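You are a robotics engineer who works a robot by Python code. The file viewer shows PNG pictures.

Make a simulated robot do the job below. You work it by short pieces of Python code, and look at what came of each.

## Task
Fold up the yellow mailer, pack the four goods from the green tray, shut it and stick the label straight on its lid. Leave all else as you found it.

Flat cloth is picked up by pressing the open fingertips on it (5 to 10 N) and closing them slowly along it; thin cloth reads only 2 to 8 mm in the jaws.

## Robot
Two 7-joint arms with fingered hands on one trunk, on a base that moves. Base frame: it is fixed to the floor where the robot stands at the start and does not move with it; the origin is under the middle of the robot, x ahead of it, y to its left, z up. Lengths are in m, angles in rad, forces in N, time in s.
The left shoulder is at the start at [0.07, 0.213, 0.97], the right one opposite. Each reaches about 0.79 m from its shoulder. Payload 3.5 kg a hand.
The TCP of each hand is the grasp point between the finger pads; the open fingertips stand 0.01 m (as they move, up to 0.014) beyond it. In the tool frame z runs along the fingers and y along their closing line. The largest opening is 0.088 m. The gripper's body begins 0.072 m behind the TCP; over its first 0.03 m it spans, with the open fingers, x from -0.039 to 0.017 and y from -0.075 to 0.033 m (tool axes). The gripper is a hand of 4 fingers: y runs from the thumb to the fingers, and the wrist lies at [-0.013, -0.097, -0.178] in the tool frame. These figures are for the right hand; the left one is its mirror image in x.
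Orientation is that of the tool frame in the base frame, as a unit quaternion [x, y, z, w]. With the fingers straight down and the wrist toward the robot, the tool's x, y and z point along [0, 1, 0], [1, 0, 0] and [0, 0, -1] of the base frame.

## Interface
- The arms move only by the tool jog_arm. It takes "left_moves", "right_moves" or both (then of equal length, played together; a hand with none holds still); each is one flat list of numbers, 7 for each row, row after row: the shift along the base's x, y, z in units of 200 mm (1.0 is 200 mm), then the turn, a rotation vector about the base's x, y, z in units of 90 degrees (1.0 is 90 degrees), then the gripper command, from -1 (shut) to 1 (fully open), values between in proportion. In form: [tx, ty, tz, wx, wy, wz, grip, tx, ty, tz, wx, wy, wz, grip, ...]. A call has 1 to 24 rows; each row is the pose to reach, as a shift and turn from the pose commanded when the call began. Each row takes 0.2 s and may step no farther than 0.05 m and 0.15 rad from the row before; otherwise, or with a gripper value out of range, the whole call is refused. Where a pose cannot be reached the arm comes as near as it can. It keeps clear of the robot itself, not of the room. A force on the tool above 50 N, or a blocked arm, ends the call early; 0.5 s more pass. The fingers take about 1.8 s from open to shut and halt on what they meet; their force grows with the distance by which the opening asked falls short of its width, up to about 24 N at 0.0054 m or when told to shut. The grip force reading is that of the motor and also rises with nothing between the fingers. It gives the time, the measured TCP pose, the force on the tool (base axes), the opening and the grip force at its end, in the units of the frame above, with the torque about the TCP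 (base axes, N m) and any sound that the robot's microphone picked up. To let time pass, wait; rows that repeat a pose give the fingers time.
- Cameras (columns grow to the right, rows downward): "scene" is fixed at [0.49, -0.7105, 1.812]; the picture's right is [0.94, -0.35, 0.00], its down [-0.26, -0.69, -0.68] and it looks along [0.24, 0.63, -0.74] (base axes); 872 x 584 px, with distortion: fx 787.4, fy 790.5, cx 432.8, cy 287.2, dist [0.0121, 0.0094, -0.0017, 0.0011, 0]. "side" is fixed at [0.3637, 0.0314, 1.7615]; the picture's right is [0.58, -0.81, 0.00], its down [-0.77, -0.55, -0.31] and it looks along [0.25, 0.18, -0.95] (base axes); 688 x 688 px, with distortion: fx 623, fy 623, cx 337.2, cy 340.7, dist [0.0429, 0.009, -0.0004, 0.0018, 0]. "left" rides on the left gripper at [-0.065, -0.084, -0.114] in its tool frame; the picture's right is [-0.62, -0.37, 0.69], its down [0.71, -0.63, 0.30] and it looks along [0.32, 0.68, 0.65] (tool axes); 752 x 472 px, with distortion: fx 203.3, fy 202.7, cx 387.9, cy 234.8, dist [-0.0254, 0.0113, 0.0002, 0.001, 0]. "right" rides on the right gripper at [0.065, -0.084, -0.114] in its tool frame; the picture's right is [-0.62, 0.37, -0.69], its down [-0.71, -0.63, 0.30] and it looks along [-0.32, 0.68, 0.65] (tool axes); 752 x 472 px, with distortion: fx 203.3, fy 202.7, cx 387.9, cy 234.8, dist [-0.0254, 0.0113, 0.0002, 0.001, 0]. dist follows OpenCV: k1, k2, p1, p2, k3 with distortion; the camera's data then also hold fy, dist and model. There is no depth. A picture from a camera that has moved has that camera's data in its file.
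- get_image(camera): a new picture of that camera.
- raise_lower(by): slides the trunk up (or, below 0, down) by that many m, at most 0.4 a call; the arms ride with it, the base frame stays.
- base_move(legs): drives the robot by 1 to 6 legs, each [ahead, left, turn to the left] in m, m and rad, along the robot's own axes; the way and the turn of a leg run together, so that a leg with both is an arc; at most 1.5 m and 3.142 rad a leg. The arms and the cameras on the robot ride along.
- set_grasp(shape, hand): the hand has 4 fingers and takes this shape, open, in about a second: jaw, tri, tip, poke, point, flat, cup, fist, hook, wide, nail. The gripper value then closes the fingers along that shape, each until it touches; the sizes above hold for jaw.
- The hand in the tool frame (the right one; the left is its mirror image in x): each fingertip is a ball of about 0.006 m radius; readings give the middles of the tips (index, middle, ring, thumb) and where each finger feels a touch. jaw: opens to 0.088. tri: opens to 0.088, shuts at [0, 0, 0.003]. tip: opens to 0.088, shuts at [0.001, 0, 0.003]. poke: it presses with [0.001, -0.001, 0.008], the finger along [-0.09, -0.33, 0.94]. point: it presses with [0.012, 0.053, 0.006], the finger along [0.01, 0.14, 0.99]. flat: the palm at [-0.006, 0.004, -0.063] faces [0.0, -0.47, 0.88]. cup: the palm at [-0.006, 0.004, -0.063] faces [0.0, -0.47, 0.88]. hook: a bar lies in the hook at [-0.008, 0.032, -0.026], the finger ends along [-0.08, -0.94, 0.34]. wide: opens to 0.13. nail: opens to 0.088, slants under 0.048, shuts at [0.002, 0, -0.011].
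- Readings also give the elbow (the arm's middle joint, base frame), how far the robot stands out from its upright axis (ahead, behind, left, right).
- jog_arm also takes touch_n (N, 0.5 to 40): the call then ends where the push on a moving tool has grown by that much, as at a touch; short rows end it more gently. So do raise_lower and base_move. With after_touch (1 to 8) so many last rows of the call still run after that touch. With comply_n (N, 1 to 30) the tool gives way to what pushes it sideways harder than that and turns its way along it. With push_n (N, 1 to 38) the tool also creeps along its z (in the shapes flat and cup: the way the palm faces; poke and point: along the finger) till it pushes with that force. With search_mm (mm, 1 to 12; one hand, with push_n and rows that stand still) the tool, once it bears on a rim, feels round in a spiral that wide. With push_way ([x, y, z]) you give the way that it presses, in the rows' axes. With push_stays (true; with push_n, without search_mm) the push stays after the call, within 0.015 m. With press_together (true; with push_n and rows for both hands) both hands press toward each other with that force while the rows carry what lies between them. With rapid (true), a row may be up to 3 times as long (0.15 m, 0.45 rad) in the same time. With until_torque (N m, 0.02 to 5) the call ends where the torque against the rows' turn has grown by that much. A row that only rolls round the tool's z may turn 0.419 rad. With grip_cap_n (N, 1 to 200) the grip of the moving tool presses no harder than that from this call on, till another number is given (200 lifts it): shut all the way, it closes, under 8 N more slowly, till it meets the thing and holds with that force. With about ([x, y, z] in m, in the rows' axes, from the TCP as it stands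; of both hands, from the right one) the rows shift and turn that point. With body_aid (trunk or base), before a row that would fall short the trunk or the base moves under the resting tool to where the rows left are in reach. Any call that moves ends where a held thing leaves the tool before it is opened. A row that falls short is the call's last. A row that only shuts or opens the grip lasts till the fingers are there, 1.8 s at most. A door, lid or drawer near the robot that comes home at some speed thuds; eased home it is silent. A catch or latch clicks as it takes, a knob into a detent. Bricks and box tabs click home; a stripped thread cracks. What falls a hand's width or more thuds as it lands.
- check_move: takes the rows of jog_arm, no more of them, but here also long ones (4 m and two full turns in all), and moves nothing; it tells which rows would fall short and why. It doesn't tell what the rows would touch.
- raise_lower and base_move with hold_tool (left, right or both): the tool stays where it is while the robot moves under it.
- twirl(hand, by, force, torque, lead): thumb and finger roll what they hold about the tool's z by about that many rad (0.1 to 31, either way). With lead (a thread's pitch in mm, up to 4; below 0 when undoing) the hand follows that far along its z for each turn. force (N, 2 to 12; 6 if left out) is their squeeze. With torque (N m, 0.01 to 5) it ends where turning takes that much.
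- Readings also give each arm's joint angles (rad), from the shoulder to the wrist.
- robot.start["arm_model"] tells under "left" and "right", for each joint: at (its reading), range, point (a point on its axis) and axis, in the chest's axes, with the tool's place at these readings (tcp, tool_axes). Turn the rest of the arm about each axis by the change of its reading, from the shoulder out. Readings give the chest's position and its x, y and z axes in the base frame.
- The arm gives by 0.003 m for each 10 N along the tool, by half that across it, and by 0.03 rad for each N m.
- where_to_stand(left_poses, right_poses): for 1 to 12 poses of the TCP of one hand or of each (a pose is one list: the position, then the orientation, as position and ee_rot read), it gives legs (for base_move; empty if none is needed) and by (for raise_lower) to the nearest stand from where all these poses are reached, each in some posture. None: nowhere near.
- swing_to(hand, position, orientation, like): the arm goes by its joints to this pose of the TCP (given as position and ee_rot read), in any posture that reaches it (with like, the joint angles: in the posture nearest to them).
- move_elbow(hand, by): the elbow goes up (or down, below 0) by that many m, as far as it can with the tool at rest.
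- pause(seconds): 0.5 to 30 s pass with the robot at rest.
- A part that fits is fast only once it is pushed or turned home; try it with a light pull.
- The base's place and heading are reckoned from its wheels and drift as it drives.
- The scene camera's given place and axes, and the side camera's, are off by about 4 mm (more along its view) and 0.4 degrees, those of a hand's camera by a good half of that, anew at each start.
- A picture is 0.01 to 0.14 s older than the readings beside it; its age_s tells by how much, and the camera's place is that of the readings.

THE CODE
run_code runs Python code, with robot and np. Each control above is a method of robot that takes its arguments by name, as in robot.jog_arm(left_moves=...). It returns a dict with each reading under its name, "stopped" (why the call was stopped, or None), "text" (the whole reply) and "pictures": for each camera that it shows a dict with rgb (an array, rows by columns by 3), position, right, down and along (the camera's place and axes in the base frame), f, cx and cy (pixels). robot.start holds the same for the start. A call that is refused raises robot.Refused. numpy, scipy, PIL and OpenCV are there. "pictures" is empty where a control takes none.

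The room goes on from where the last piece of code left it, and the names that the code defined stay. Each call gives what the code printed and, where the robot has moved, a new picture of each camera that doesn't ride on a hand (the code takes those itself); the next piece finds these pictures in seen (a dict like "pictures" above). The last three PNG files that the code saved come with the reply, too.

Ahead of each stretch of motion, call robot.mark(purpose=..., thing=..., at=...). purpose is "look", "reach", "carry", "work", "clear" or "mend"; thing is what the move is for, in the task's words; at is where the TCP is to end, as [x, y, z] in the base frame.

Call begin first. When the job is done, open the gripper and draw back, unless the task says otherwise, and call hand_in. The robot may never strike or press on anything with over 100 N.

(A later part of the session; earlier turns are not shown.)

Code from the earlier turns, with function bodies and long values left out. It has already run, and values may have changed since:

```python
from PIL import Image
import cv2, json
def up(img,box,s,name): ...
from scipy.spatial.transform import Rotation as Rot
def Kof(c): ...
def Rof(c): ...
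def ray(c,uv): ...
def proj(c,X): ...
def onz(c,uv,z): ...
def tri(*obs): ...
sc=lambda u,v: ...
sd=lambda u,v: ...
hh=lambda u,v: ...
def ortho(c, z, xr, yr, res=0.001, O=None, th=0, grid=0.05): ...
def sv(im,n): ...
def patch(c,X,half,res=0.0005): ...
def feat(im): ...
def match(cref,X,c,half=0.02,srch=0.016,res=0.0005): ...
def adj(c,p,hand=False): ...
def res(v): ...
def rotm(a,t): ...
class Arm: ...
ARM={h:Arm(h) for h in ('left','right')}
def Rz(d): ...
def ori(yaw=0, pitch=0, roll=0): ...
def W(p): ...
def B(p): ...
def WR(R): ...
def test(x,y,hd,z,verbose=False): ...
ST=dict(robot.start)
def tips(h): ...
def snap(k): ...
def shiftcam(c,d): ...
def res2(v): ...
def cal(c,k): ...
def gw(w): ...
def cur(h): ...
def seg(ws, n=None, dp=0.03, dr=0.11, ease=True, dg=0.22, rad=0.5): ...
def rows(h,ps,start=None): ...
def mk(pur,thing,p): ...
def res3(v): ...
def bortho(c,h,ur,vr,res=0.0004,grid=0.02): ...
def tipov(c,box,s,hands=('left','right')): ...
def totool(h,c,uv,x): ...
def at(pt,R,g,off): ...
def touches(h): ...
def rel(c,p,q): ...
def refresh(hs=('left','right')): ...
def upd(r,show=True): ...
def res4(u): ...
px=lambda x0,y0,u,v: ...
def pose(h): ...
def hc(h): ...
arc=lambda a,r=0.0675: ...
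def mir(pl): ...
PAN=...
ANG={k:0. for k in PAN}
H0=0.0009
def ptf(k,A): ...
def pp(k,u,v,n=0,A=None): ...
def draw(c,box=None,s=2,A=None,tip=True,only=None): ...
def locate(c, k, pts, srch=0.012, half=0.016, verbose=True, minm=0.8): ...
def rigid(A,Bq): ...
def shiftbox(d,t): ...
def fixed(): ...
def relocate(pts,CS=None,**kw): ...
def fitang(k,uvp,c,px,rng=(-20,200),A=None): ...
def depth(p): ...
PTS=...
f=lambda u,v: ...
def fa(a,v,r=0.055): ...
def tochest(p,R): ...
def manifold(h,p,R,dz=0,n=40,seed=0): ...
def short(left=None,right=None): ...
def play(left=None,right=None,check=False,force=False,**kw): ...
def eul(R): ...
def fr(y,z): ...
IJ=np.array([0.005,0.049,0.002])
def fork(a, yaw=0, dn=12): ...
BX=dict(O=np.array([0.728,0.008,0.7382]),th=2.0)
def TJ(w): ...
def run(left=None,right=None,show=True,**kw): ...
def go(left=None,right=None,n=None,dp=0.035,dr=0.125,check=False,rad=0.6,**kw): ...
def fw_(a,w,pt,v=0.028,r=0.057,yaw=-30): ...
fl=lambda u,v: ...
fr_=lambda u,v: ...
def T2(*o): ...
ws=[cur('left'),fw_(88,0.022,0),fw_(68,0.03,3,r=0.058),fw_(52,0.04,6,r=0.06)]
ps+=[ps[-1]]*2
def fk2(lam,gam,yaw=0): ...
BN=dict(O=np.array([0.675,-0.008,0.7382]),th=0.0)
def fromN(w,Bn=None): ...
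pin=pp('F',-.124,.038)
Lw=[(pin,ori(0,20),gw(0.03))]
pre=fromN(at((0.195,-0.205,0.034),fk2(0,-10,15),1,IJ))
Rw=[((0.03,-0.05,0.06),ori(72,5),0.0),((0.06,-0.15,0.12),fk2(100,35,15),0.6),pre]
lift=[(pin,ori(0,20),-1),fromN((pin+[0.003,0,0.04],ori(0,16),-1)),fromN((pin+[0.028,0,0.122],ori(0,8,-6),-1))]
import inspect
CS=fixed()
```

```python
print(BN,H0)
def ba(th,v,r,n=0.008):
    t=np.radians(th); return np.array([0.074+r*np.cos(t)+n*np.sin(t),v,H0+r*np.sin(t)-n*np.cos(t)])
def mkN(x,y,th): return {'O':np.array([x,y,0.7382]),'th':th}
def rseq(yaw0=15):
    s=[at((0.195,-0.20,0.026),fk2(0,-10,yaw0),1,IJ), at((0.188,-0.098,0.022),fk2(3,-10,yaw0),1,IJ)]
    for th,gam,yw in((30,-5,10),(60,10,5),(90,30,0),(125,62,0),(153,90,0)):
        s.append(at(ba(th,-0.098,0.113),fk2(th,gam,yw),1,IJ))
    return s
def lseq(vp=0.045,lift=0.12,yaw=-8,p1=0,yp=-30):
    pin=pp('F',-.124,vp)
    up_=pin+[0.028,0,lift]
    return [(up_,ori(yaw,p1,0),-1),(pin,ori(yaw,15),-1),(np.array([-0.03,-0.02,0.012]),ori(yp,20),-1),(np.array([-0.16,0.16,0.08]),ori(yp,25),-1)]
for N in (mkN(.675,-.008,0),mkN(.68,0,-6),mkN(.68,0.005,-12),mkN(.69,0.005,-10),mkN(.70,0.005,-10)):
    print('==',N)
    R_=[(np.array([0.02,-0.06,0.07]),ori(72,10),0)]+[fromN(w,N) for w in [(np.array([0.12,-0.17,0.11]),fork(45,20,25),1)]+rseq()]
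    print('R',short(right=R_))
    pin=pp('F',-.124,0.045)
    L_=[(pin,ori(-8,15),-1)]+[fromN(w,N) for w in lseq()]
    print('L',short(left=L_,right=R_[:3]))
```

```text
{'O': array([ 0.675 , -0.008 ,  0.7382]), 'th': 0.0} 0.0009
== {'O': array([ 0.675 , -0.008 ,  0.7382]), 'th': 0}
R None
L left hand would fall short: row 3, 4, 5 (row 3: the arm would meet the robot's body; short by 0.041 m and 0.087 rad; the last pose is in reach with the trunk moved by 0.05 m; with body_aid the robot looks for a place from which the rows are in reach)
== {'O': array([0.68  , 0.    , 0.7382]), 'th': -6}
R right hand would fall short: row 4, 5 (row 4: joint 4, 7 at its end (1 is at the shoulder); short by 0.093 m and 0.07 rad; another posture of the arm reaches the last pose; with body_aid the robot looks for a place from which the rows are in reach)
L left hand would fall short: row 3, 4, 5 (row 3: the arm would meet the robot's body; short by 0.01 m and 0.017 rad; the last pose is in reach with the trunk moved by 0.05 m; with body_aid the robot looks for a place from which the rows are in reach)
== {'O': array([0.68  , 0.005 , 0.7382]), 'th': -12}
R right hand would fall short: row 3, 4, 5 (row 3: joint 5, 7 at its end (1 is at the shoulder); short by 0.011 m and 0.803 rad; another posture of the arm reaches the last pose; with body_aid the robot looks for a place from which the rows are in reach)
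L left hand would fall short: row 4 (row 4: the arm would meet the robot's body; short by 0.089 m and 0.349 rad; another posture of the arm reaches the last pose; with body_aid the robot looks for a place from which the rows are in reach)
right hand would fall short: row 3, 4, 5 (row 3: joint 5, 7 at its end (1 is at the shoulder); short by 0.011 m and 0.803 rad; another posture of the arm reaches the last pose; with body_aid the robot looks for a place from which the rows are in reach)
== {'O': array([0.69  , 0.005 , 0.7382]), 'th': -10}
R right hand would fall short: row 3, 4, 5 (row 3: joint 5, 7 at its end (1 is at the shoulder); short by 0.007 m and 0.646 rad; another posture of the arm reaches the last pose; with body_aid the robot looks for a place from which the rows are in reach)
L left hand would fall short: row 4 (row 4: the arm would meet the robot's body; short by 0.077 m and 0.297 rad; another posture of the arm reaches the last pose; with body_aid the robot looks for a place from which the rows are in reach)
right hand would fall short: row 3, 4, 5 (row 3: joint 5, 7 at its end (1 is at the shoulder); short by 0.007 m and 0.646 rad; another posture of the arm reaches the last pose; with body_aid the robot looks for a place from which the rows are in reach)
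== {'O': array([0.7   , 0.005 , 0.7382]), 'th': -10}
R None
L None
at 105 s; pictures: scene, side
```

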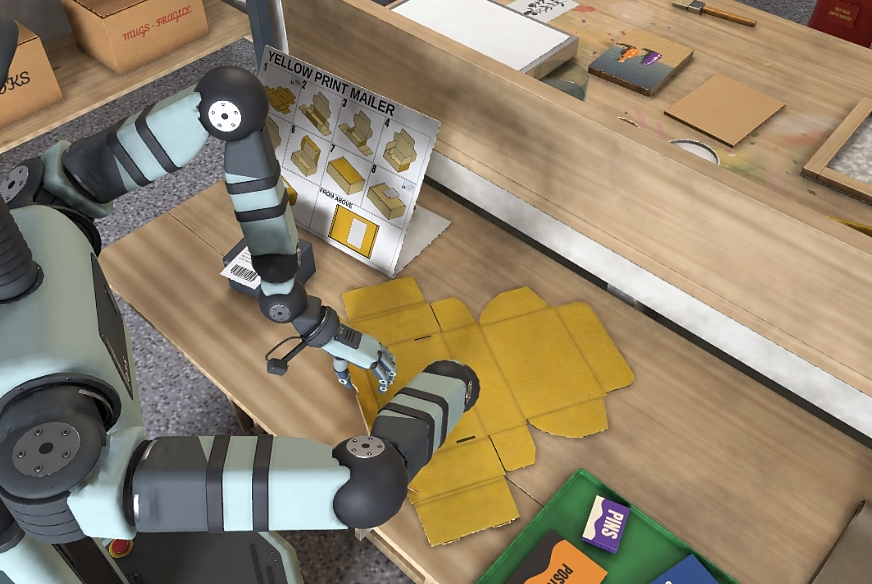

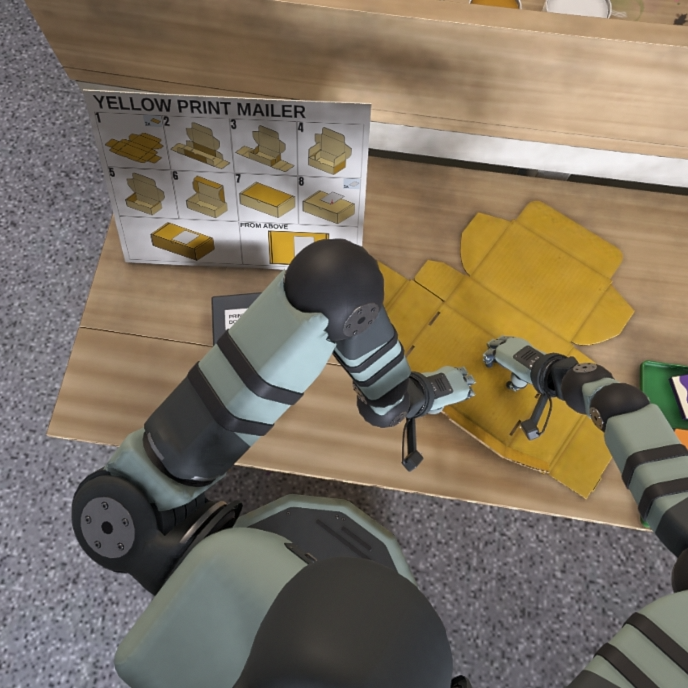

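```python
def tst(N,yaw0=15,wp=(0.10,-0.17,0.11)):
    R_=[(np.array([0.02,-0.06,0.07]),ori(72,10),0)]+[fromN(w,N) for w in [(np.array(wp),fork(45,20,25),1)]+rseq(yaw0)]
    s=short(right=R_)
    return 'ok' if s is None else s[35:110]
for yaw0 in (15,25):
  for x in (0.69,0.70,0.71):
    for th in (-3,-6,-9):
        print(yaw0,x,th,tst(mkN(x,0.003,th),yaw0))
for x in (0.69,0.70,0.71):
    for th in (-3,-6,-9):
        N=mkN(x,0.003,th); s=short(left=[(pp('F',-.124,0.045),ori(-8,15),-1)]+[fromN(w,N) for w in lseq()]); print('L',x,th,s and s[30:140])
```

```text
15 0.69 -3  4 (row 3: joint 7 at its end (1 is at the shoulder); short by 0.012 m and 
15 0.69 -6 (row 3: joint 7 at its end (1 is at the shoulder); short by 0.007 m and 0.3
15 0.69 -9  4, 5, 6, 7, 8, 9 (row 3: joint 5, 7 at its end (1 is at the shoulder); sho
15 0.7 -3  4 (row 3: joint 7 at its end (1 is at the shoulder); short by 0.013 m and 
15 0.7 -6  4, 5 (row 3: joint 7 at its end (1 is at the shoulder); short by 0.01 m an
15 0.7 -9  5 (row 4: joint 4, 7 at its end (1 is at the shoulder); short by 0.087 m a
15 0.71 -3  4, 5 (row 3: joint 7 at its end (1 is at the shoulder); short by 0.015 m a
15 0.71 -6  4, 5 (row 3: joint 7 at its end (1 is at the shoulder); short by 0.012 m a
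15 0.71 -9  4, 5 (row 3: joint 7 at its end (1 is at the shoulder); short by 0.008 m a
25 0.69 -3 ok
25 0.69 -6 (row 5: the arm would meet the robot's body; short by 0.041 m and 5.707 rad
25 0.69 -9  4, 5, 6, 7, 8, 9 (row 3: joint 5, 7 at its end (1 is at the shoulder); sho
25 0.7 -3 (row 5: the arm is stretched; short by 0.015 m and 2.461 rad; another postu
25 0.7 -6 ok
25 0.7 -9  5, 6, 7, 8, 9 (row 4: the arm would meet the robot's body; short by 0.012 
25 0.71 -3 (row 5: the arm is stretched; short by 0.018 m and 2.827 rad; another postu
25 0.71 -6 (row 5: the arm is stretched; short by 0.016 m and 2.618 rad; another postu
25 0.71 -9 ok
L 0.69 -3 w 3, 4, 5 (row 3: the arm would meet the robot's body; short by 0.009 m and 0.017 rad; the last pose is in rea
L 0.69 -6 w 5 (row 5: joint 4 at its end (1 is at the shoulder); short by 0.024 m and 0.0 rad; the last pose is in reach
L 0.69 -9 None
L 0.7 -3 w 5 (row 5: joint 4 at its end (1 is at the shoulder); short by 0.036 m and 0.017 rad; the last pose is in rea
L 0.7 -6 None
L 0.7 -9 None
L 0.71 -3 w 5 (row 5: joint 4, 5 at its end (1 is at the shoulder); short by 0.021 m and 0.0 rad; the last pose is in re
L 0.71 -6 None
L 0.71 -9 None
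at 105 s; pictures: scene, side
```

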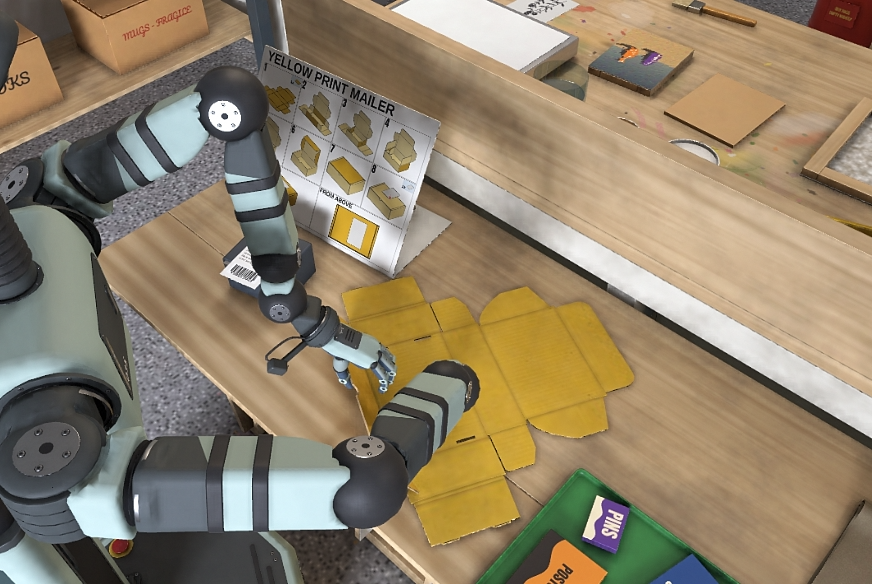

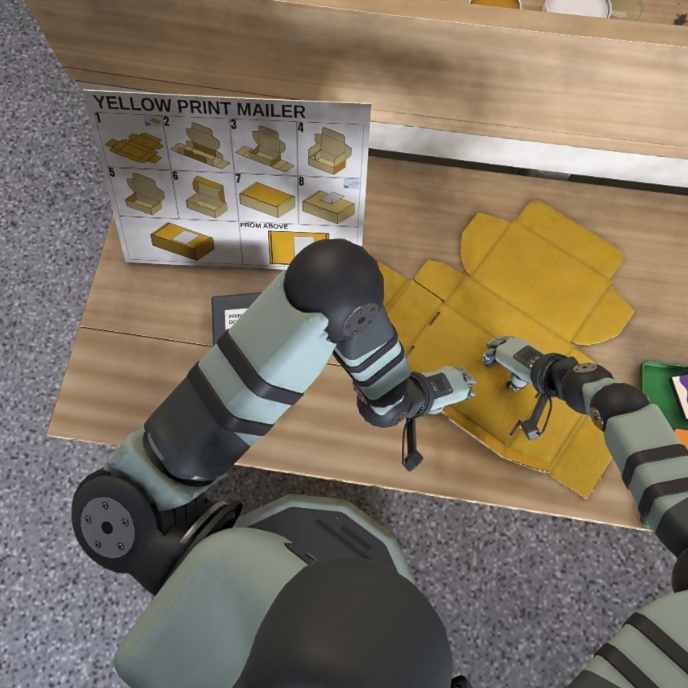

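```python
print(ARM['right'].rng.round(2).tolist()); print(ARM['left'].rng.round(2).tolist())
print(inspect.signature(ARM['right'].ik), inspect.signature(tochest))
np.set_printoptions(linewidth=170,precision=2,suppress=True)
N=mkN(0.70,0.003,-6)
for w in rseq(25):
    p,R,g=fromN(w,N); m=manifold('right',W(p),WR(R),n=30)
    print('pose',np.round(w[0],3),len(m))
    if len(m): print(m[np.linspace(0,len(m)-1,min(6,len(m))).astype(int)])
```

```text
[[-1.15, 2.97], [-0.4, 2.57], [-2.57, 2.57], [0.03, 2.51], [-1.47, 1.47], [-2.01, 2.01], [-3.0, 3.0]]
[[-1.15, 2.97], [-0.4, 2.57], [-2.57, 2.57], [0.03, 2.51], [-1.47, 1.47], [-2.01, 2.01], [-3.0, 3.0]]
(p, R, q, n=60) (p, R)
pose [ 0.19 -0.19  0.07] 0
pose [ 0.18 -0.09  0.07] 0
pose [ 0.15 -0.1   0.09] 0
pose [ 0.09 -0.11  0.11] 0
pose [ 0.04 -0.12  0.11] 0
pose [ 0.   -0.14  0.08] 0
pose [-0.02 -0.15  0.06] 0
at 105 s; pictures: none, as the robot has not moved
```

```python
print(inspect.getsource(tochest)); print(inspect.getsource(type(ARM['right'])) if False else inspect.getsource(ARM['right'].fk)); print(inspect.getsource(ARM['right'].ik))
for w in rseq(25):
    p,R,g=fromN(w,N); m=manifold('right',p,R,n=30)
    print('pose',np.round(w[0],3),len(m))
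    if len(m): print(m[np.linspace(0,len(m)-1,min(6,len(m))).astype(int)])
```

```text
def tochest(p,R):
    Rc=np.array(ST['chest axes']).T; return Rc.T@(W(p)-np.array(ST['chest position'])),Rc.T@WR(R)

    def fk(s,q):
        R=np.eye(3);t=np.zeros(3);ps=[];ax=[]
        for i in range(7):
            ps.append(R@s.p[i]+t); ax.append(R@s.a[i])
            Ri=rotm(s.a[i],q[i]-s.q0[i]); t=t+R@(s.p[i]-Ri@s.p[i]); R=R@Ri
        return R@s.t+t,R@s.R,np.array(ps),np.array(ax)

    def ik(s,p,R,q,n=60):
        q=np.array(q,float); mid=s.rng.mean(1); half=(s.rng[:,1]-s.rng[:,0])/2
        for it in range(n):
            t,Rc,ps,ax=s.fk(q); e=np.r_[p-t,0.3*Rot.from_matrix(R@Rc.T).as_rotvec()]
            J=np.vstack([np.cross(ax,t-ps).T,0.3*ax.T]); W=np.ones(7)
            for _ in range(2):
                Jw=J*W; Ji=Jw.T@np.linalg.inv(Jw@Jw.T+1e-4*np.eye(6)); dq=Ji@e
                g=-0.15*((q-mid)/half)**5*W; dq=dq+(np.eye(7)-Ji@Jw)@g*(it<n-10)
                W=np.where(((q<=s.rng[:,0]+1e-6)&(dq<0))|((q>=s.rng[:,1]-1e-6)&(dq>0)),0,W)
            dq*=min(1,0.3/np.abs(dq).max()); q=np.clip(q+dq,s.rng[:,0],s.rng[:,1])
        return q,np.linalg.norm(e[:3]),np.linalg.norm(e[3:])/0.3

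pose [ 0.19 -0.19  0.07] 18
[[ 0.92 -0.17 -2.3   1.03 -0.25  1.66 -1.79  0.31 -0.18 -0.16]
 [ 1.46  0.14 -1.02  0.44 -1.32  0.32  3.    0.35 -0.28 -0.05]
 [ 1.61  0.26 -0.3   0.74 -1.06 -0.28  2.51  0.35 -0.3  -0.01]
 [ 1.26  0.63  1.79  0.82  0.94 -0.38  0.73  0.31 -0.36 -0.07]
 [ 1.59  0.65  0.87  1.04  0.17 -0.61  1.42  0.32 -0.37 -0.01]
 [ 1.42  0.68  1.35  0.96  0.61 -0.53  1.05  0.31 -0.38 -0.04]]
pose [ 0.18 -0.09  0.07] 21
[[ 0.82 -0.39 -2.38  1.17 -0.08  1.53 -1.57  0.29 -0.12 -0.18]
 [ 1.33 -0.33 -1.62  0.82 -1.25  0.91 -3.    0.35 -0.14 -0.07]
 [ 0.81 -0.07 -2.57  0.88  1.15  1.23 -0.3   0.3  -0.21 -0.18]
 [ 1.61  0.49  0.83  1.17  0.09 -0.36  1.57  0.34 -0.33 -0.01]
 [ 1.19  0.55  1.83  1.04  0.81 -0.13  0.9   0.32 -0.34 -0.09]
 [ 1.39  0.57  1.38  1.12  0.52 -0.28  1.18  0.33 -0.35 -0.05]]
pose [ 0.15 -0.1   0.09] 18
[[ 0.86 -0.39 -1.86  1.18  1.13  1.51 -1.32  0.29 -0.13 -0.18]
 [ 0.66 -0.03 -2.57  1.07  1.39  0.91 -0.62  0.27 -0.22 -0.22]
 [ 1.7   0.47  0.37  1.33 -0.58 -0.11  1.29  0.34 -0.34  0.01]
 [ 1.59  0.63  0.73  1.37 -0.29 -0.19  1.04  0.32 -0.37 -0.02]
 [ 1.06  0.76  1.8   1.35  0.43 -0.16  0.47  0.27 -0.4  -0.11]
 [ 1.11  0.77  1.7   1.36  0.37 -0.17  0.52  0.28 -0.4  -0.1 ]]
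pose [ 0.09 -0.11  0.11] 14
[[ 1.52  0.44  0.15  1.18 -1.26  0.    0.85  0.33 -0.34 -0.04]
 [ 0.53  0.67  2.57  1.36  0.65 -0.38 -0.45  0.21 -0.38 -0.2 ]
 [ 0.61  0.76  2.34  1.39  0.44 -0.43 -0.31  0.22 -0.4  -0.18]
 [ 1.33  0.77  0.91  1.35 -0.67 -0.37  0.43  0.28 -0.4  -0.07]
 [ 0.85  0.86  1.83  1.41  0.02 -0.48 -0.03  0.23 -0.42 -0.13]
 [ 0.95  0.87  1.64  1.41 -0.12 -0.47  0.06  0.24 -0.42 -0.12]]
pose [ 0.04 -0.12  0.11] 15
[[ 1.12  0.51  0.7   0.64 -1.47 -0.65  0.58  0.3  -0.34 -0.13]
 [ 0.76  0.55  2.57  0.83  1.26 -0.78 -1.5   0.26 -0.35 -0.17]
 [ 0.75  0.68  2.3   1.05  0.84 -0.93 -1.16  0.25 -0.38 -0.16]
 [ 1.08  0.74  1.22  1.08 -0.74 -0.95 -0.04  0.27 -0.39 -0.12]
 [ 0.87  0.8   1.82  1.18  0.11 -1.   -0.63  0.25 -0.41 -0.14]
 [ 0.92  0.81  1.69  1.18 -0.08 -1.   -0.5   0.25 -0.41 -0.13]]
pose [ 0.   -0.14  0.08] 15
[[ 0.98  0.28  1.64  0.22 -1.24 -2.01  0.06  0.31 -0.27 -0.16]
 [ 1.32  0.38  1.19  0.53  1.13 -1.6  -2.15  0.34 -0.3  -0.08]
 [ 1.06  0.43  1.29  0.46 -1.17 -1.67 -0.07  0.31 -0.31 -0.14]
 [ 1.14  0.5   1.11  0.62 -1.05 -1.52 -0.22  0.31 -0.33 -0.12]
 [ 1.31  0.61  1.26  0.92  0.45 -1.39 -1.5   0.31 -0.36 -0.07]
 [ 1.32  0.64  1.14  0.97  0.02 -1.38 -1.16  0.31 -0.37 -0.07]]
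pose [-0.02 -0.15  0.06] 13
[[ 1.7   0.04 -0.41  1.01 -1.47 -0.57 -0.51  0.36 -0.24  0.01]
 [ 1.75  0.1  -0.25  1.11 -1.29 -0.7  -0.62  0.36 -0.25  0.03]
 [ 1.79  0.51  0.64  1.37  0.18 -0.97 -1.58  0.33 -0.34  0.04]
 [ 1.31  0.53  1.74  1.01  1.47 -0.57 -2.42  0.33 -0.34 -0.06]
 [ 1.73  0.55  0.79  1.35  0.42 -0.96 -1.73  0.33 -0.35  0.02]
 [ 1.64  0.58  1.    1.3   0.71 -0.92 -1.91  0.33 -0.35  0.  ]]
at 105 s; pictures: none, as the robot has not moved
```

```python
def rows(h,ps,start=None):
    p0,Rs=(start or cur(h))[:2]; Rb=Rz(BX['th']); o=[]; prev=np.zeros(3)
    for p,R,g in ps:
        rv=Rot.from_matrix(R@Rs.T).as_rotvec(); a=np.linalg.norm(rv)
        if a>1.5:
            r2=rv*(1-2*np.pi/a)
            if np.linalg.norm(r2-prev)<np.linalg.norm(rv-prev): rv=r2
        prev=rv
        o+=list(Rb@(np.array(p)-p0)/0.2)+list(Rb@rv/(np.pi/2))+[float(np.clip(g,-1,1))]
    return [float(x) for x in o]
def fkb(h,q):
    t,R,ps,ax=ARM[h].fk(q); Rc=np.array(ST['chest axes']).T
    return B(np.array(ST['chest position'])+Rc@t),Rz(BX['th']).T@Rc@R
def qnow(h): return np.array(ST[h+'_joint angles'])
def ikb(h,w,q):
    pc,Rc=tochest(w[0],w[1]); return ARM[h].ik(pc,Rc,q)
N=mkN(0.70,0.003,-6)
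pre=fromN(rseq(20)[0],N)
qp,e1,e2=ikb('right',pre,[1.5,0.65,1.0,1.0,0.3,-0.55,1.3]); print(qp,e1,e2)
q0=qnow('right')
for s in np.linspace(0,1,7):
    p,R=fkb('right',q0+(qp-q0)*s); print(round(s,2),p.round(3),'y',R[:,1],'z',R[:,2])
def tst(N,yaw0=15):
    R_=[(np.array([0.02,-0.06,0.07]),ori(72,10),0)]
    for s,p in((0.35,(0.03,-0.12,0.10)),(0.7,(0.09,-0.19,0.10))): R_.append((np.array(p),fkb('right',q0+(qp-q0)*s)[1],1))
    R_+=[fromN(w,N) for w in rseq(yaw0)]
    s=short(right=R_)
    return 'ok' if s is None else s[35:130]
for yaw0 in (12,22):
  for x in (0.69,0.70,0.71):
    for th in (-3,-6,-9):
        print(yaw0,x,th,tst(mkN(x,0.003,th),yaw0))
```

```text
[ 1.53  0.62  0.99  0.92  0.31 -0.72  1.24] 1.7772239894833365e-16 2.1113769177155163e-16
0.0 [ 0.02 -0.04  0.01] y [0.28 0.96 0.  ] z [ 0.01 -0.   -1.  ]
0.17 [ 0.03 -0.06  0.02] y [ 0.66  0.75 -0.05] z [-0.27  0.17 -0.95]
0.33 [ 0.04 -0.07  0.03] y [ 0.88  0.42 -0.23] z [-0.41  0.43 -0.8 ]
0.5 [ 0.07 -0.1   0.05] y [ 0.88  0.08 -0.47] z [-0.39  0.7  -0.6 ]
0.67 [ 0.09 -0.13  0.06] y [ 0.67 -0.17 -0.73] z [-0.2  0.9 -0.4]
0.83 [ 0.12 -0.16  0.07] y [ 0.31 -0.26 -0.91] z [ 0.09  0.97 -0.24]
1.0 [ 0.14 -0.21  0.07] y [-0.07 -0.16 -0.98] z [ 0.41  0.9  -0.17]
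12 0.69 -3 ok
12 0.69 -6 ok
12 0.69 -9 ok
12 0.7 -3 ok
12 0.7 -6 ok
12 0.7 -9 ok
12 0.71 -3 ok
12 0.71 -6 ok
12 0.71 -9 ok
22 0.69 -3 ok
22 0.69 -6 ok
22 0.69 -9 ok
22 0.7 -3 ok
22 0.7 -6 ok
22 0.7 -9 ok
22 0.71 -3 ok
22 0.71 -6 ok
22 0.71 -9 ok
at 105 s; pictures: scene, side
```

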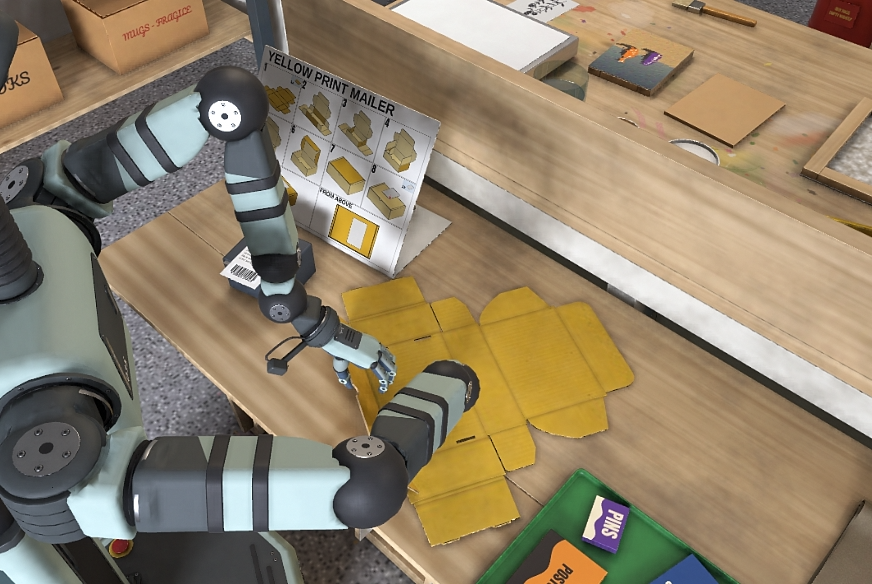

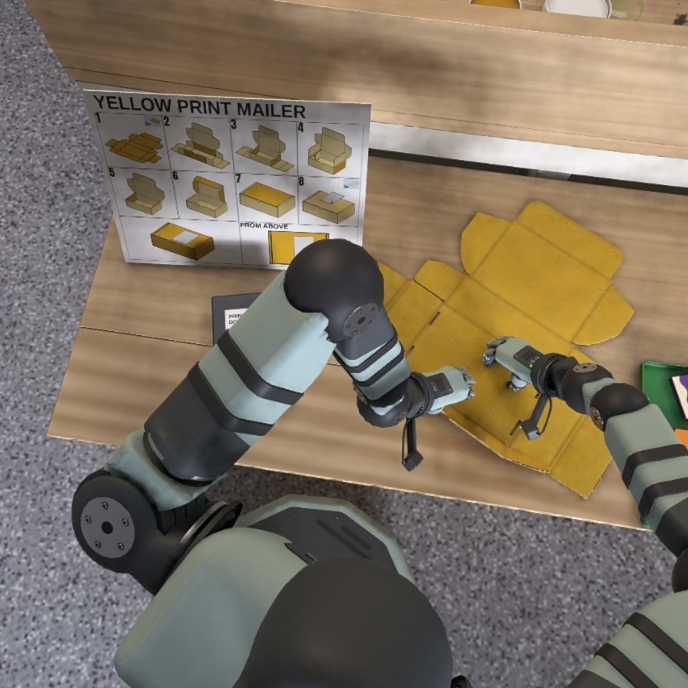

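```python
print(PAN['dR'][3],PAN['eBR'][3])
N=mkN(0.705,0.002,-6)
pin=pp('F',-.119,0.042)
for p0_,p1_ in((25,10),(20,5),(15,0)):
    L_=[(pin,ori(-6,p0_),-1)]+[fromN(w,N) for w in [(pin+[0.028,0,0.12],ori(-6,p1_),-1),(pin,ori(-6,p0_),-1),(np.array([-0.03,-0.02,0.012]),ori(-30,20),-1)]]
    s=short(left=L_); print(p0_,p1_,s)
    if s is None: break
PP0,PP1=p0_,p1_
Rp=ori(-6,PP0)
mk('reach','front wall of the mailer',pin)
ws=seg([cur('left'),(pin+0.010*Rp[:,1],Rp,gw(0.03)),(pin,Rp,-0.85)],n=8)+[(pin,Rp,-1)]*2
r=play(left=ws,grip_cap_n=18)
print(tips('left').round(4))
sv(draw(hc('left'),s=1.6,only=['F','eFR','eFL','base']),'a.png')
```

```text
[(0.1455, -0.102), (0.148, -0.115), (0.157, -0.13), (0.18, -0.147), (0.206, -0.161), (0.26, -0.161), (0.28, -0.102)] [(0.0775, -0.11), (0.0775, -0.18), (0.125, -0.18), (0.138, -0.156), (0.1405, -0.11)]
25 10 None
t 110.4 stopped: None
  l box [-0.1   0.04  0.04] F [ 2.3 -0.4 -0.3] w 0.0 gf 18.0 q [1.372, 0.452, 1.066, 2.204, 0.623, 1.569, -0.56]
  r box [ 0.02 -0.04  0.01] F [ 0.7  0.2 18. ] w 0.0352 gf 0.1 q [1.513, 0.412, 1.15, 1.337, 0.496, -0.222, -1.798]
  | left_mean force: [1.04, 0.01, 0.12]
  | left_touch: [[-0.0013, 0.0012, 0.0019], [0.004, 0.0016, 0.003], [0.0232, -0.0054, 0.0004], [0.0001, -0.0061, 0.0019]]
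  | right_mean force: [0.3, 0.77, 18.4]
  | right_still pressing with: 18
  | right_touch: [[0.0073, 0.0249, 0.0096], -, -, [0.003, -0.027, 0.011]]
[[-0.1   0.04  0.04]
 [-0.09  0.05  0.04]
 [-0.1   0.07  0.04]
 [-0.1   0.04  0.03]]
at 110 s; pictures: scene, side, a.png
```

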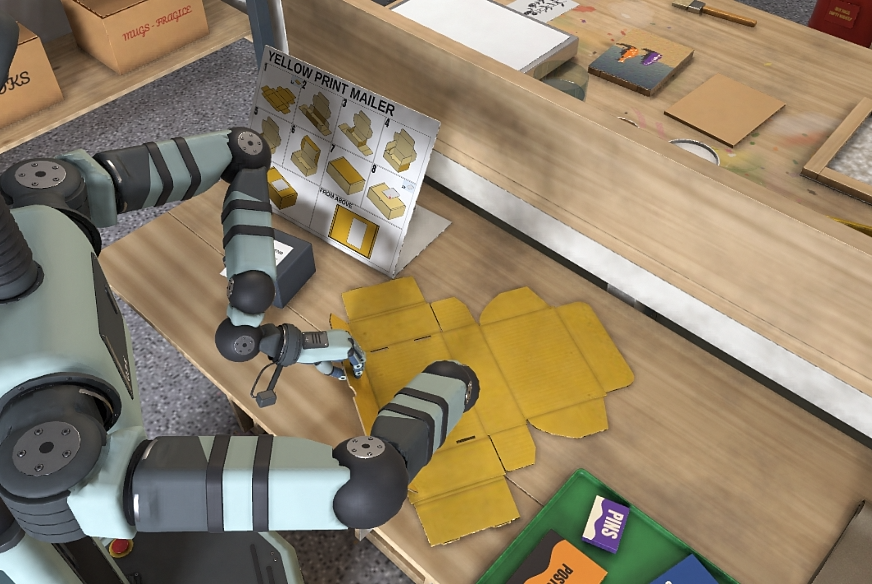

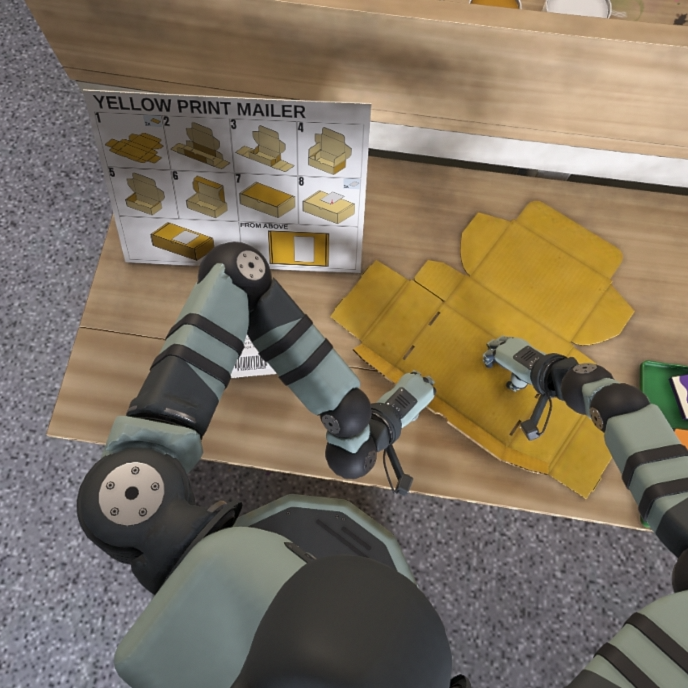

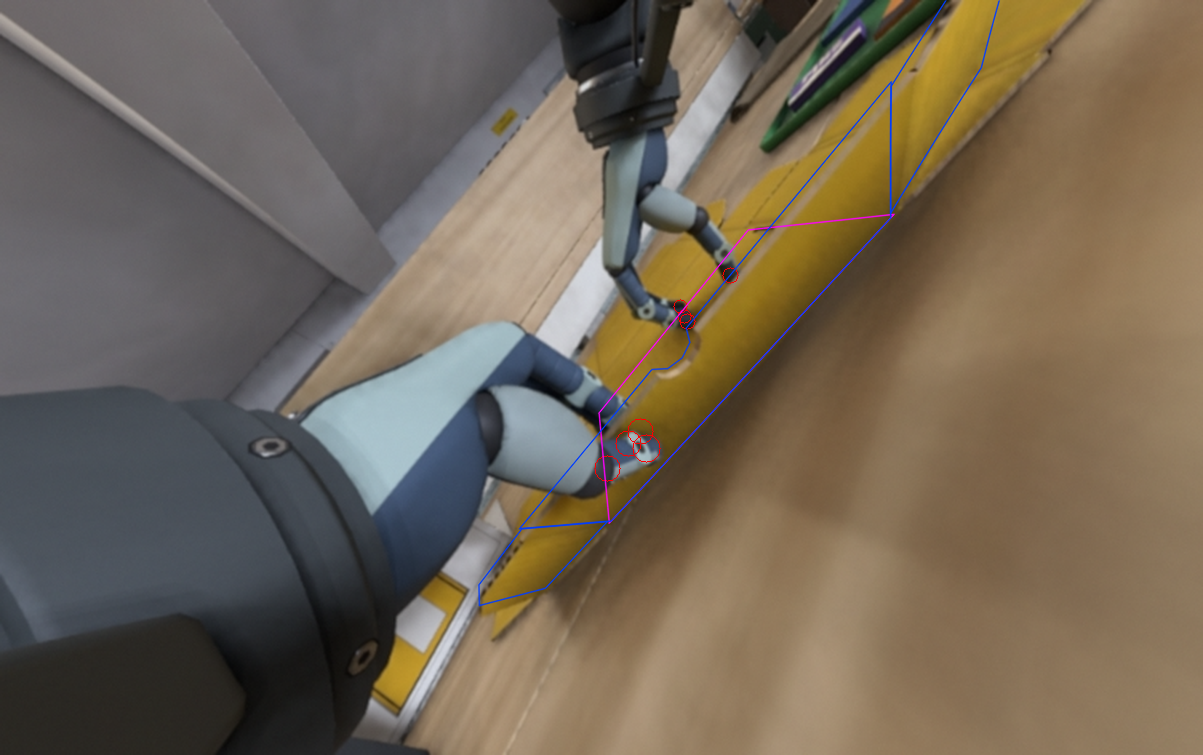

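```python
np.set_printoptions(linewidth=170,precision=4,suppress=True)
print(cur('left')[0],pin,tips('left'))
PINL=cur('left')
pre=fromN(at((0.192,-0.195,0.028),fk2(0,-8,10),1,IJ),N)
qp,e1,e2=ikb('right',pre,[1.5,0.65,1.0,1.0,0.3,-0.55,1.3]); q0=qnow('right')
Rw=[cur('right')]
for s,p,g in((0.06,(0.022,-0.045,0.05),0),(0.35,(0.04,-0.11,0.095),0.6),(0.7,(0.095,-0.19,0.10),1)): Rw.append((np.array(p),fkb('right',q0+(qp-q0)*s)[1],g))
Rw.append(pre)
RR=seg(Rw,n=27,dp=0.04,dr=0.14,ease=False)
Lw=[PINL,fromN((pin+[0.002,0,0.012],ori(-6,23),-1),N),fromN((pin+[0.028,0,0.12],ori(-6,PP1),-1),N)]
LL=[PINL]*9+seg(Lw[:2],n=11)+seg(Lw[1:],n=12)
RR=RR+[RR[-1]]*(len(LL)-len(RR))
print(max(Rot.from_matrix(a[1]@b[1].T).magnitude() for a,b in zip(RR,RR[1:])))
idx=sorted(set(np.linspace(0,len(LL)-1,24).round().astype(int)))
print(short(left=[LL[i] for i in idx],right=[RR[i] for i in idx]))
for i in range(0,len(LL),3): print(i,RR[i][0],(RR[i][0]+RR[i][1]@IJ),LL[i][0])
```

```text
[-0.0974  0.0426  0.0396] [-0.0972  0.042   0.0395] [[-0.0961  0.0406  0.0379]
 [-0.0946  0.0494  0.0376]
 [-0.0958  0.0666  0.0377]
 [-0.1043  0.0431  0.0339]]
0.11571606602182587
None
0 [ 0.0213 -0.0424  0.0341] [0.0345 0.0051 0.0326] [-0.0974  0.0426  0.0396]
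3 [ 0.027  -0.0631  0.0625] [ 0.0519 -0.0206  0.0604] [-0.0974  0.0426  0.0396]
6 [ 0.0336 -0.087   0.0791] [ 0.0681 -0.0522  0.0736] [-0.0974  0.0426  0.0396]
9 [ 0.0411 -0.111   0.0944] [ 0.0819 -0.0857  0.0832] [-0.0988  0.0427  0.0402]
12 [ 0.0582 -0.1364  0.0967] [ 0.1009 -0.1209  0.0777] [-0.1057  0.0434  0.0435]
15 [ 0.0757 -0.1619  0.0982] [ 0.1162 -0.1555  0.0708] [-0.1144  0.0442  0.0476]
18 [ 0.0933 -0.1871  0.0996] [ 0.1274 -0.188   0.0641] [-0.1213  0.0448  0.0508]
21 [ 0.1113 -0.1963  0.0919] [ 0.1355 -0.2018  0.0493] [-0.1196  0.0447  0.0641]
24 [ 0.1293 -0.2033  0.0828] [ 0.1415 -0.2102  0.0356] [-0.1125  0.0441  0.094 ]
27 [ 0.1413 -0.208   0.0768] [ 0.145  -0.2139  0.028 ] [-0.1043  0.0435  0.128 ]
30 [ 0.1413 -0.208   0.0768] [ 0.145  -0.2139  0.028 ] [-0.098   0.043   0.1541]
at 110 s; pictures: scene, side
```

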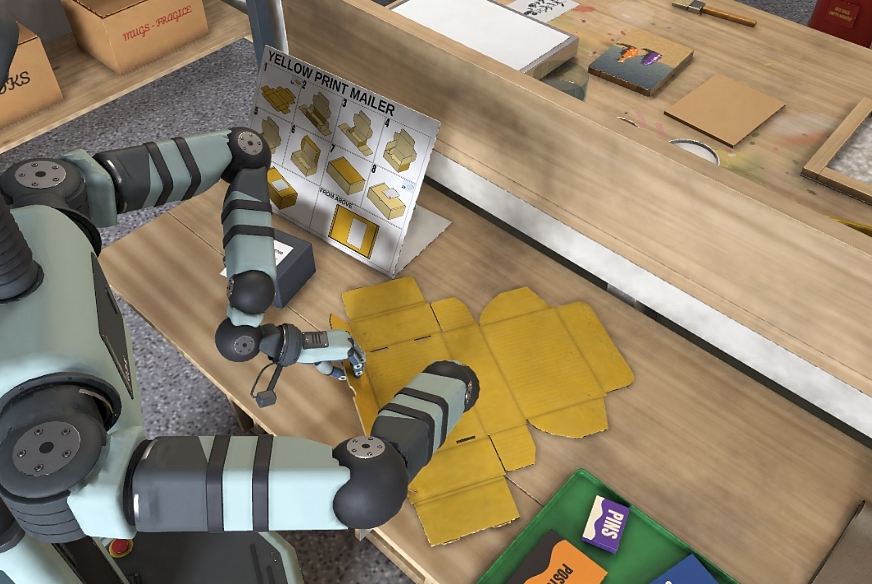

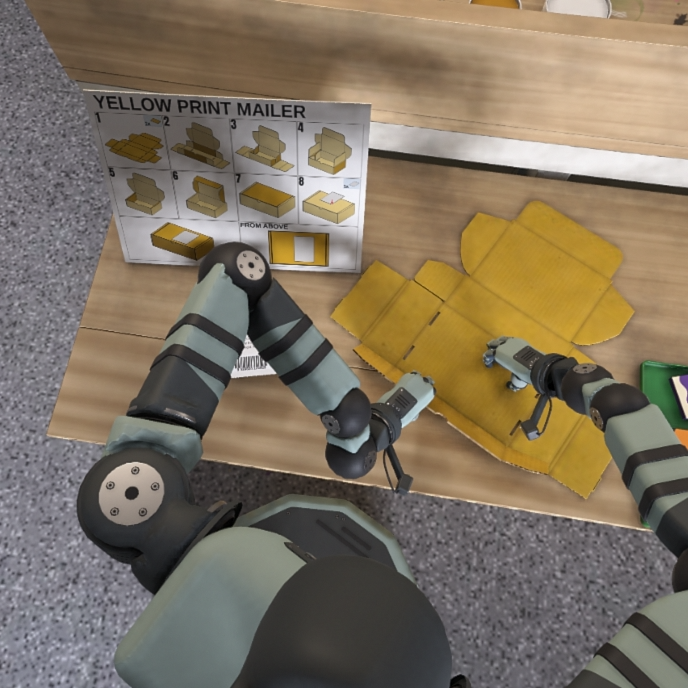

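```python
RR2=[(p+[0,0,0.005],R,g) for p,R,g in RR]
mk('reach','back wall and lid of the mailer',pre[0])
r=run(left=LL,right=RR2)
print(cur('right')[0],pre[0],tips('right'))
sv(np.array(Image.fromarray(hc('right')['rgb']).resize((1504,944),Image.LANCZOS)),'a.png')
```

```text
t 118.8 stopped: None
  l box [-0.0967  0.0419  0.16  ] F [-0.8 -0.7 -0.5] w 0.0 gf 18.2 q [0.489, 0.363, 2.288, 2.4, -0.319, 1.806, -2.681]
  r box [ 0.1389 -0.2105  0.0704] F [-1.1  0.2  0.2] w 0.0863 gf 0.0 q [1.377, 0.342, 1.171, 0.255, 0.775, -1.112, 0.648]
  | left_touch: [[-0.0043, -0.0024, 0.0034], [0.0053, -0.0028, 0.0039], [0.0213, -0.0069, 0.0013], [-0.0006, -0.0061, 0.0021]]
[ 0.1389 -0.2105  0.0704] [ 0.1413 -0.208   0.0768] [[ 0.142  -0.2154  0.0213]
 [ 0.1282 -0.2105  0.0224]
 [ 0.1145 -0.2104  0.0199]
 [ 0.1415 -0.2033  0.1199]]
at 119 s; pictures: scene, side, a.png
```

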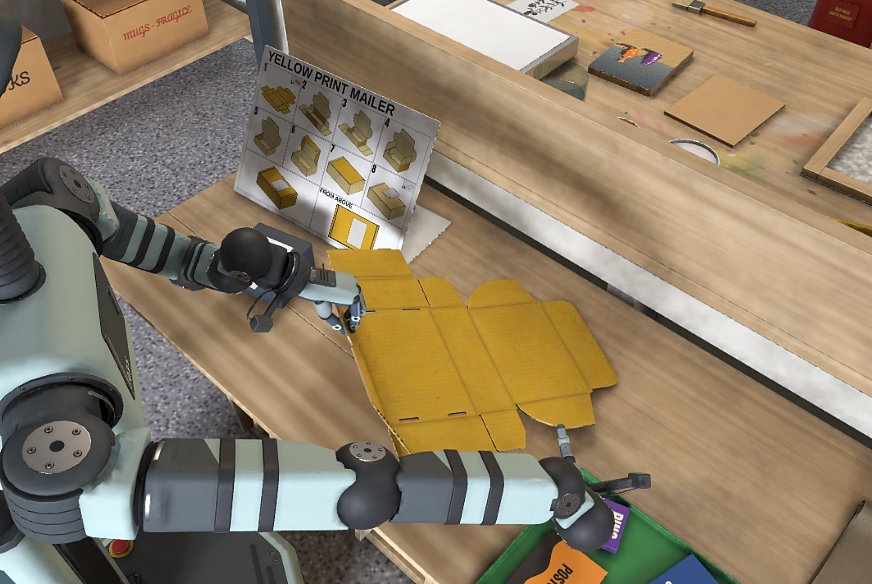

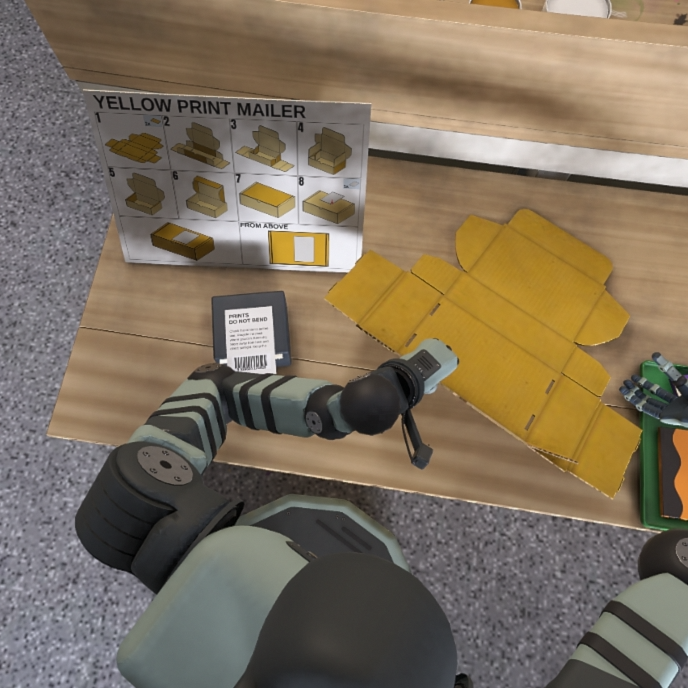

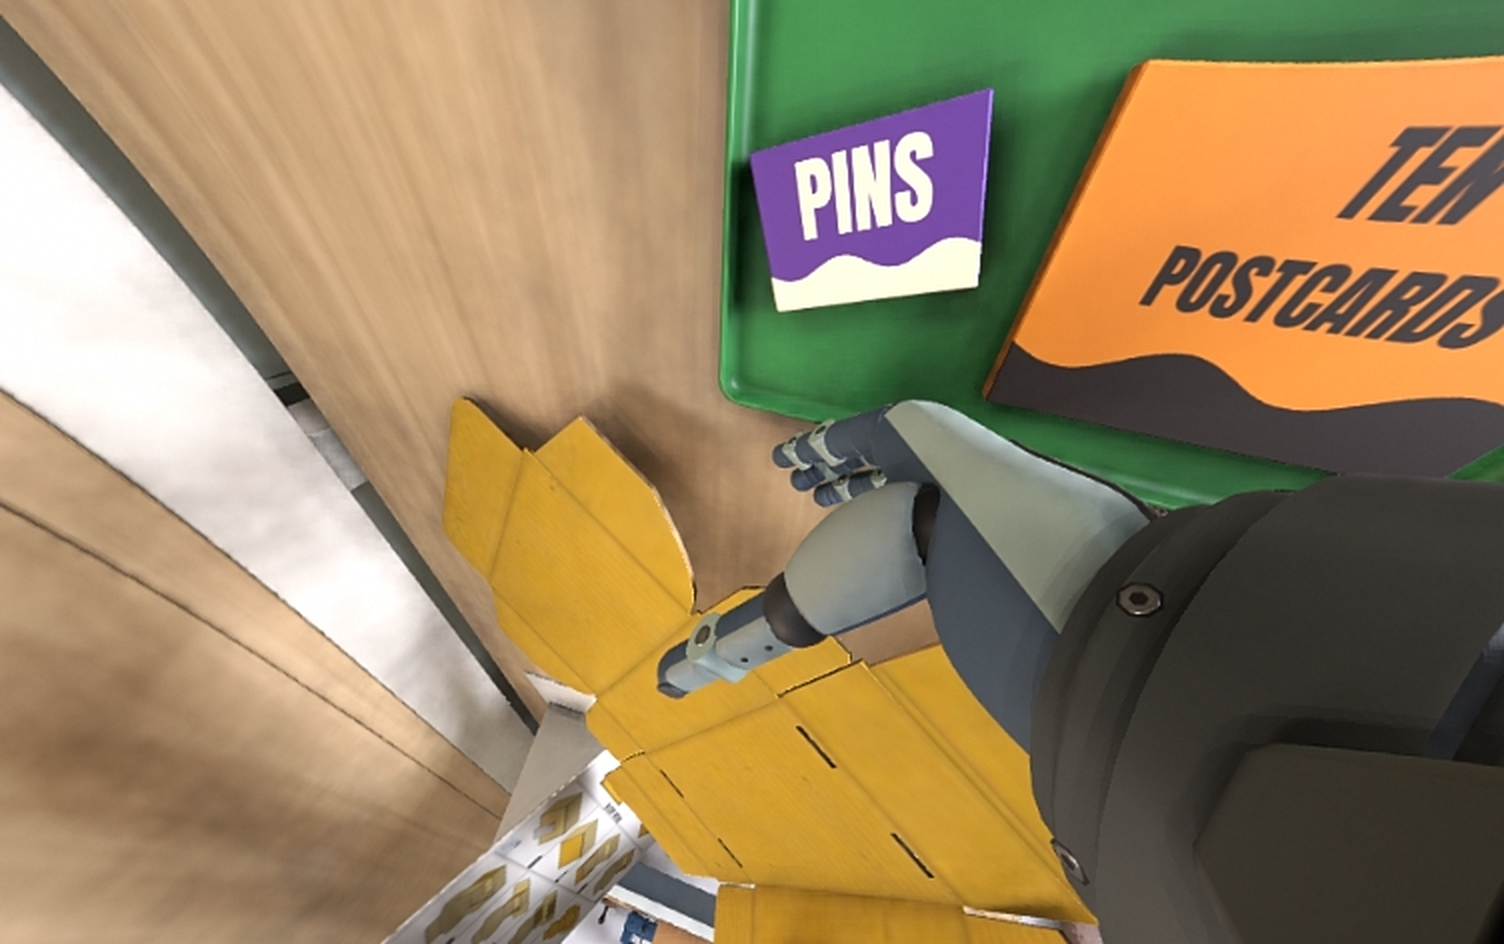

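```python
GP1=hc('right'); CS=fixed()
from scipy.optimize import least_squares
from scipy import ndimage as ndi
def ymask(c):
    hsv=cv2.cvtColor(c['rgb'],cv2.COLOR_RGB2HSV).astype(float)
    s=hsv[...,1]/255; h=hsv[...,0]*2
    return (h>30)&(h<58)&(s>0.66)&(hsv[...,2]>50)
def sdf(c):
    m=ymask(c); m=cv2.morphologyEx(m.astype(np.uint8),cv2.MORPH_CLOSE,np.ones((3,3),np.uint8))>0
    d=np.where(m,-(ndi.distance_transform_edt(m)-.5),ndi.distance_transform_edt(~m)-.5); return cv2.GaussianBlur(d,(0,0),0.8)
def edgepts(k,idx,n=6):
    pl=PAN[k][3]; out=[]
    for i in idx:
        a,b=np.array(pl[i]),np.array(pl[(i+1)%len(pl)])
        for t in (np.arange(n)+.5)/n: out.append((k,*(a+(b-a)*t)))
    return out
for k in PAN: print(k,PAN[k][3])
sv(np.hstack([ymask(CS['side'])[200:520,300:680],ymask(CS['scene'])[220:540,290:670]]).astype(np.uint8)*255,'a.png')
```

```text
base [(-0.074, -0.112), (-0.074, 0.112), (0.074, 0.112), (0.074, -0.112)]
F [(-0.074, 0.11), (-0.142, 0.11), (-0.142, 0.0105), (-0.134, 0.007), (-0.131, 0), (-0.134, -0.007), (-0.142, -0.0105), (-0.142, -0.11), (-0.074, -0.11)]
B [(0.074, 0.11), (0.1425, 0.11), (0.1425, -0.11), (0.074, -0.11)]
lid [(0.1425, 0.102), (0.2865, 0.102), (0.2865, -0.102), (0.1425, -0.102)]
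tuck [(0.2865, 0.0975), (0.333, 0.0975), (0.345, 0.092), (0.35, 0.08), (0.35, -0.08), (0.345, -0.092), (0.333, -0.0975), (0.2865, -0.0975)]
eFL [(-0.0775, 0.11), (-0.0775, 0.18), (-0.125, 0.18), (-0.138, 0.156), (-0.1405, 0.11)]
eBL [(0.0775, 0.11), (0.0775, 0.18), (0.125, 0.18), (0.138, 0.156), (0.1405, 0.11)]
oL [(-0.075, 0.112), (-0.075, 0.1815), (0.075, 0.1815), (0.075, 0.112)]
tL [(-0.072, 0.1815), (-0.072, 0.1872), (0.072, 0.1872), (0.072, 0.1815)]
iL [(-0.072, 0.1872), (-0.0685, 0.254), (0.0685, 0.254), (0.072, 0.1872)]
dL [(0.1455, 0.102), (0.148, 0.115), (0.157, 0.13), (0.18, 0.147), (0.206, 0.161), (0.26, 0.161), (0.28, 0.102)]
eFR [(-0.0775, -0.11), (-0.0775, -0.18), (-0.125, -0.18), (-0.138, -0.156), (-0.1405, -0.11)]
eBR [(0.0775, -0.11), (0.0775, -0.18), (0.125, -0.18), (0.138, -0.156), (0.1405, -0.11)]
oR [(-0.075, -0.112), (-0.075, -0.1815), (0.075, -0.1815), (0.075, -0.112)]
tR [(-0.072, -0.1815), (-0.072, -0.1872), (0.072, -0.1872), (0.072, -0.1815)]
iR [(-0.072, -0.1872), (-0.0685, -0.254), (0.0685, -0.254), (0.072, -0.1872)]
dR [(0.1455, -0.102), (0.148, -0.115), (0.157, -0.13), (0.18, -0.147), (0.206, -0.161), (0.26, -0.161), (0.28, -0.102)]
at 119 s; pictures: a.png
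```

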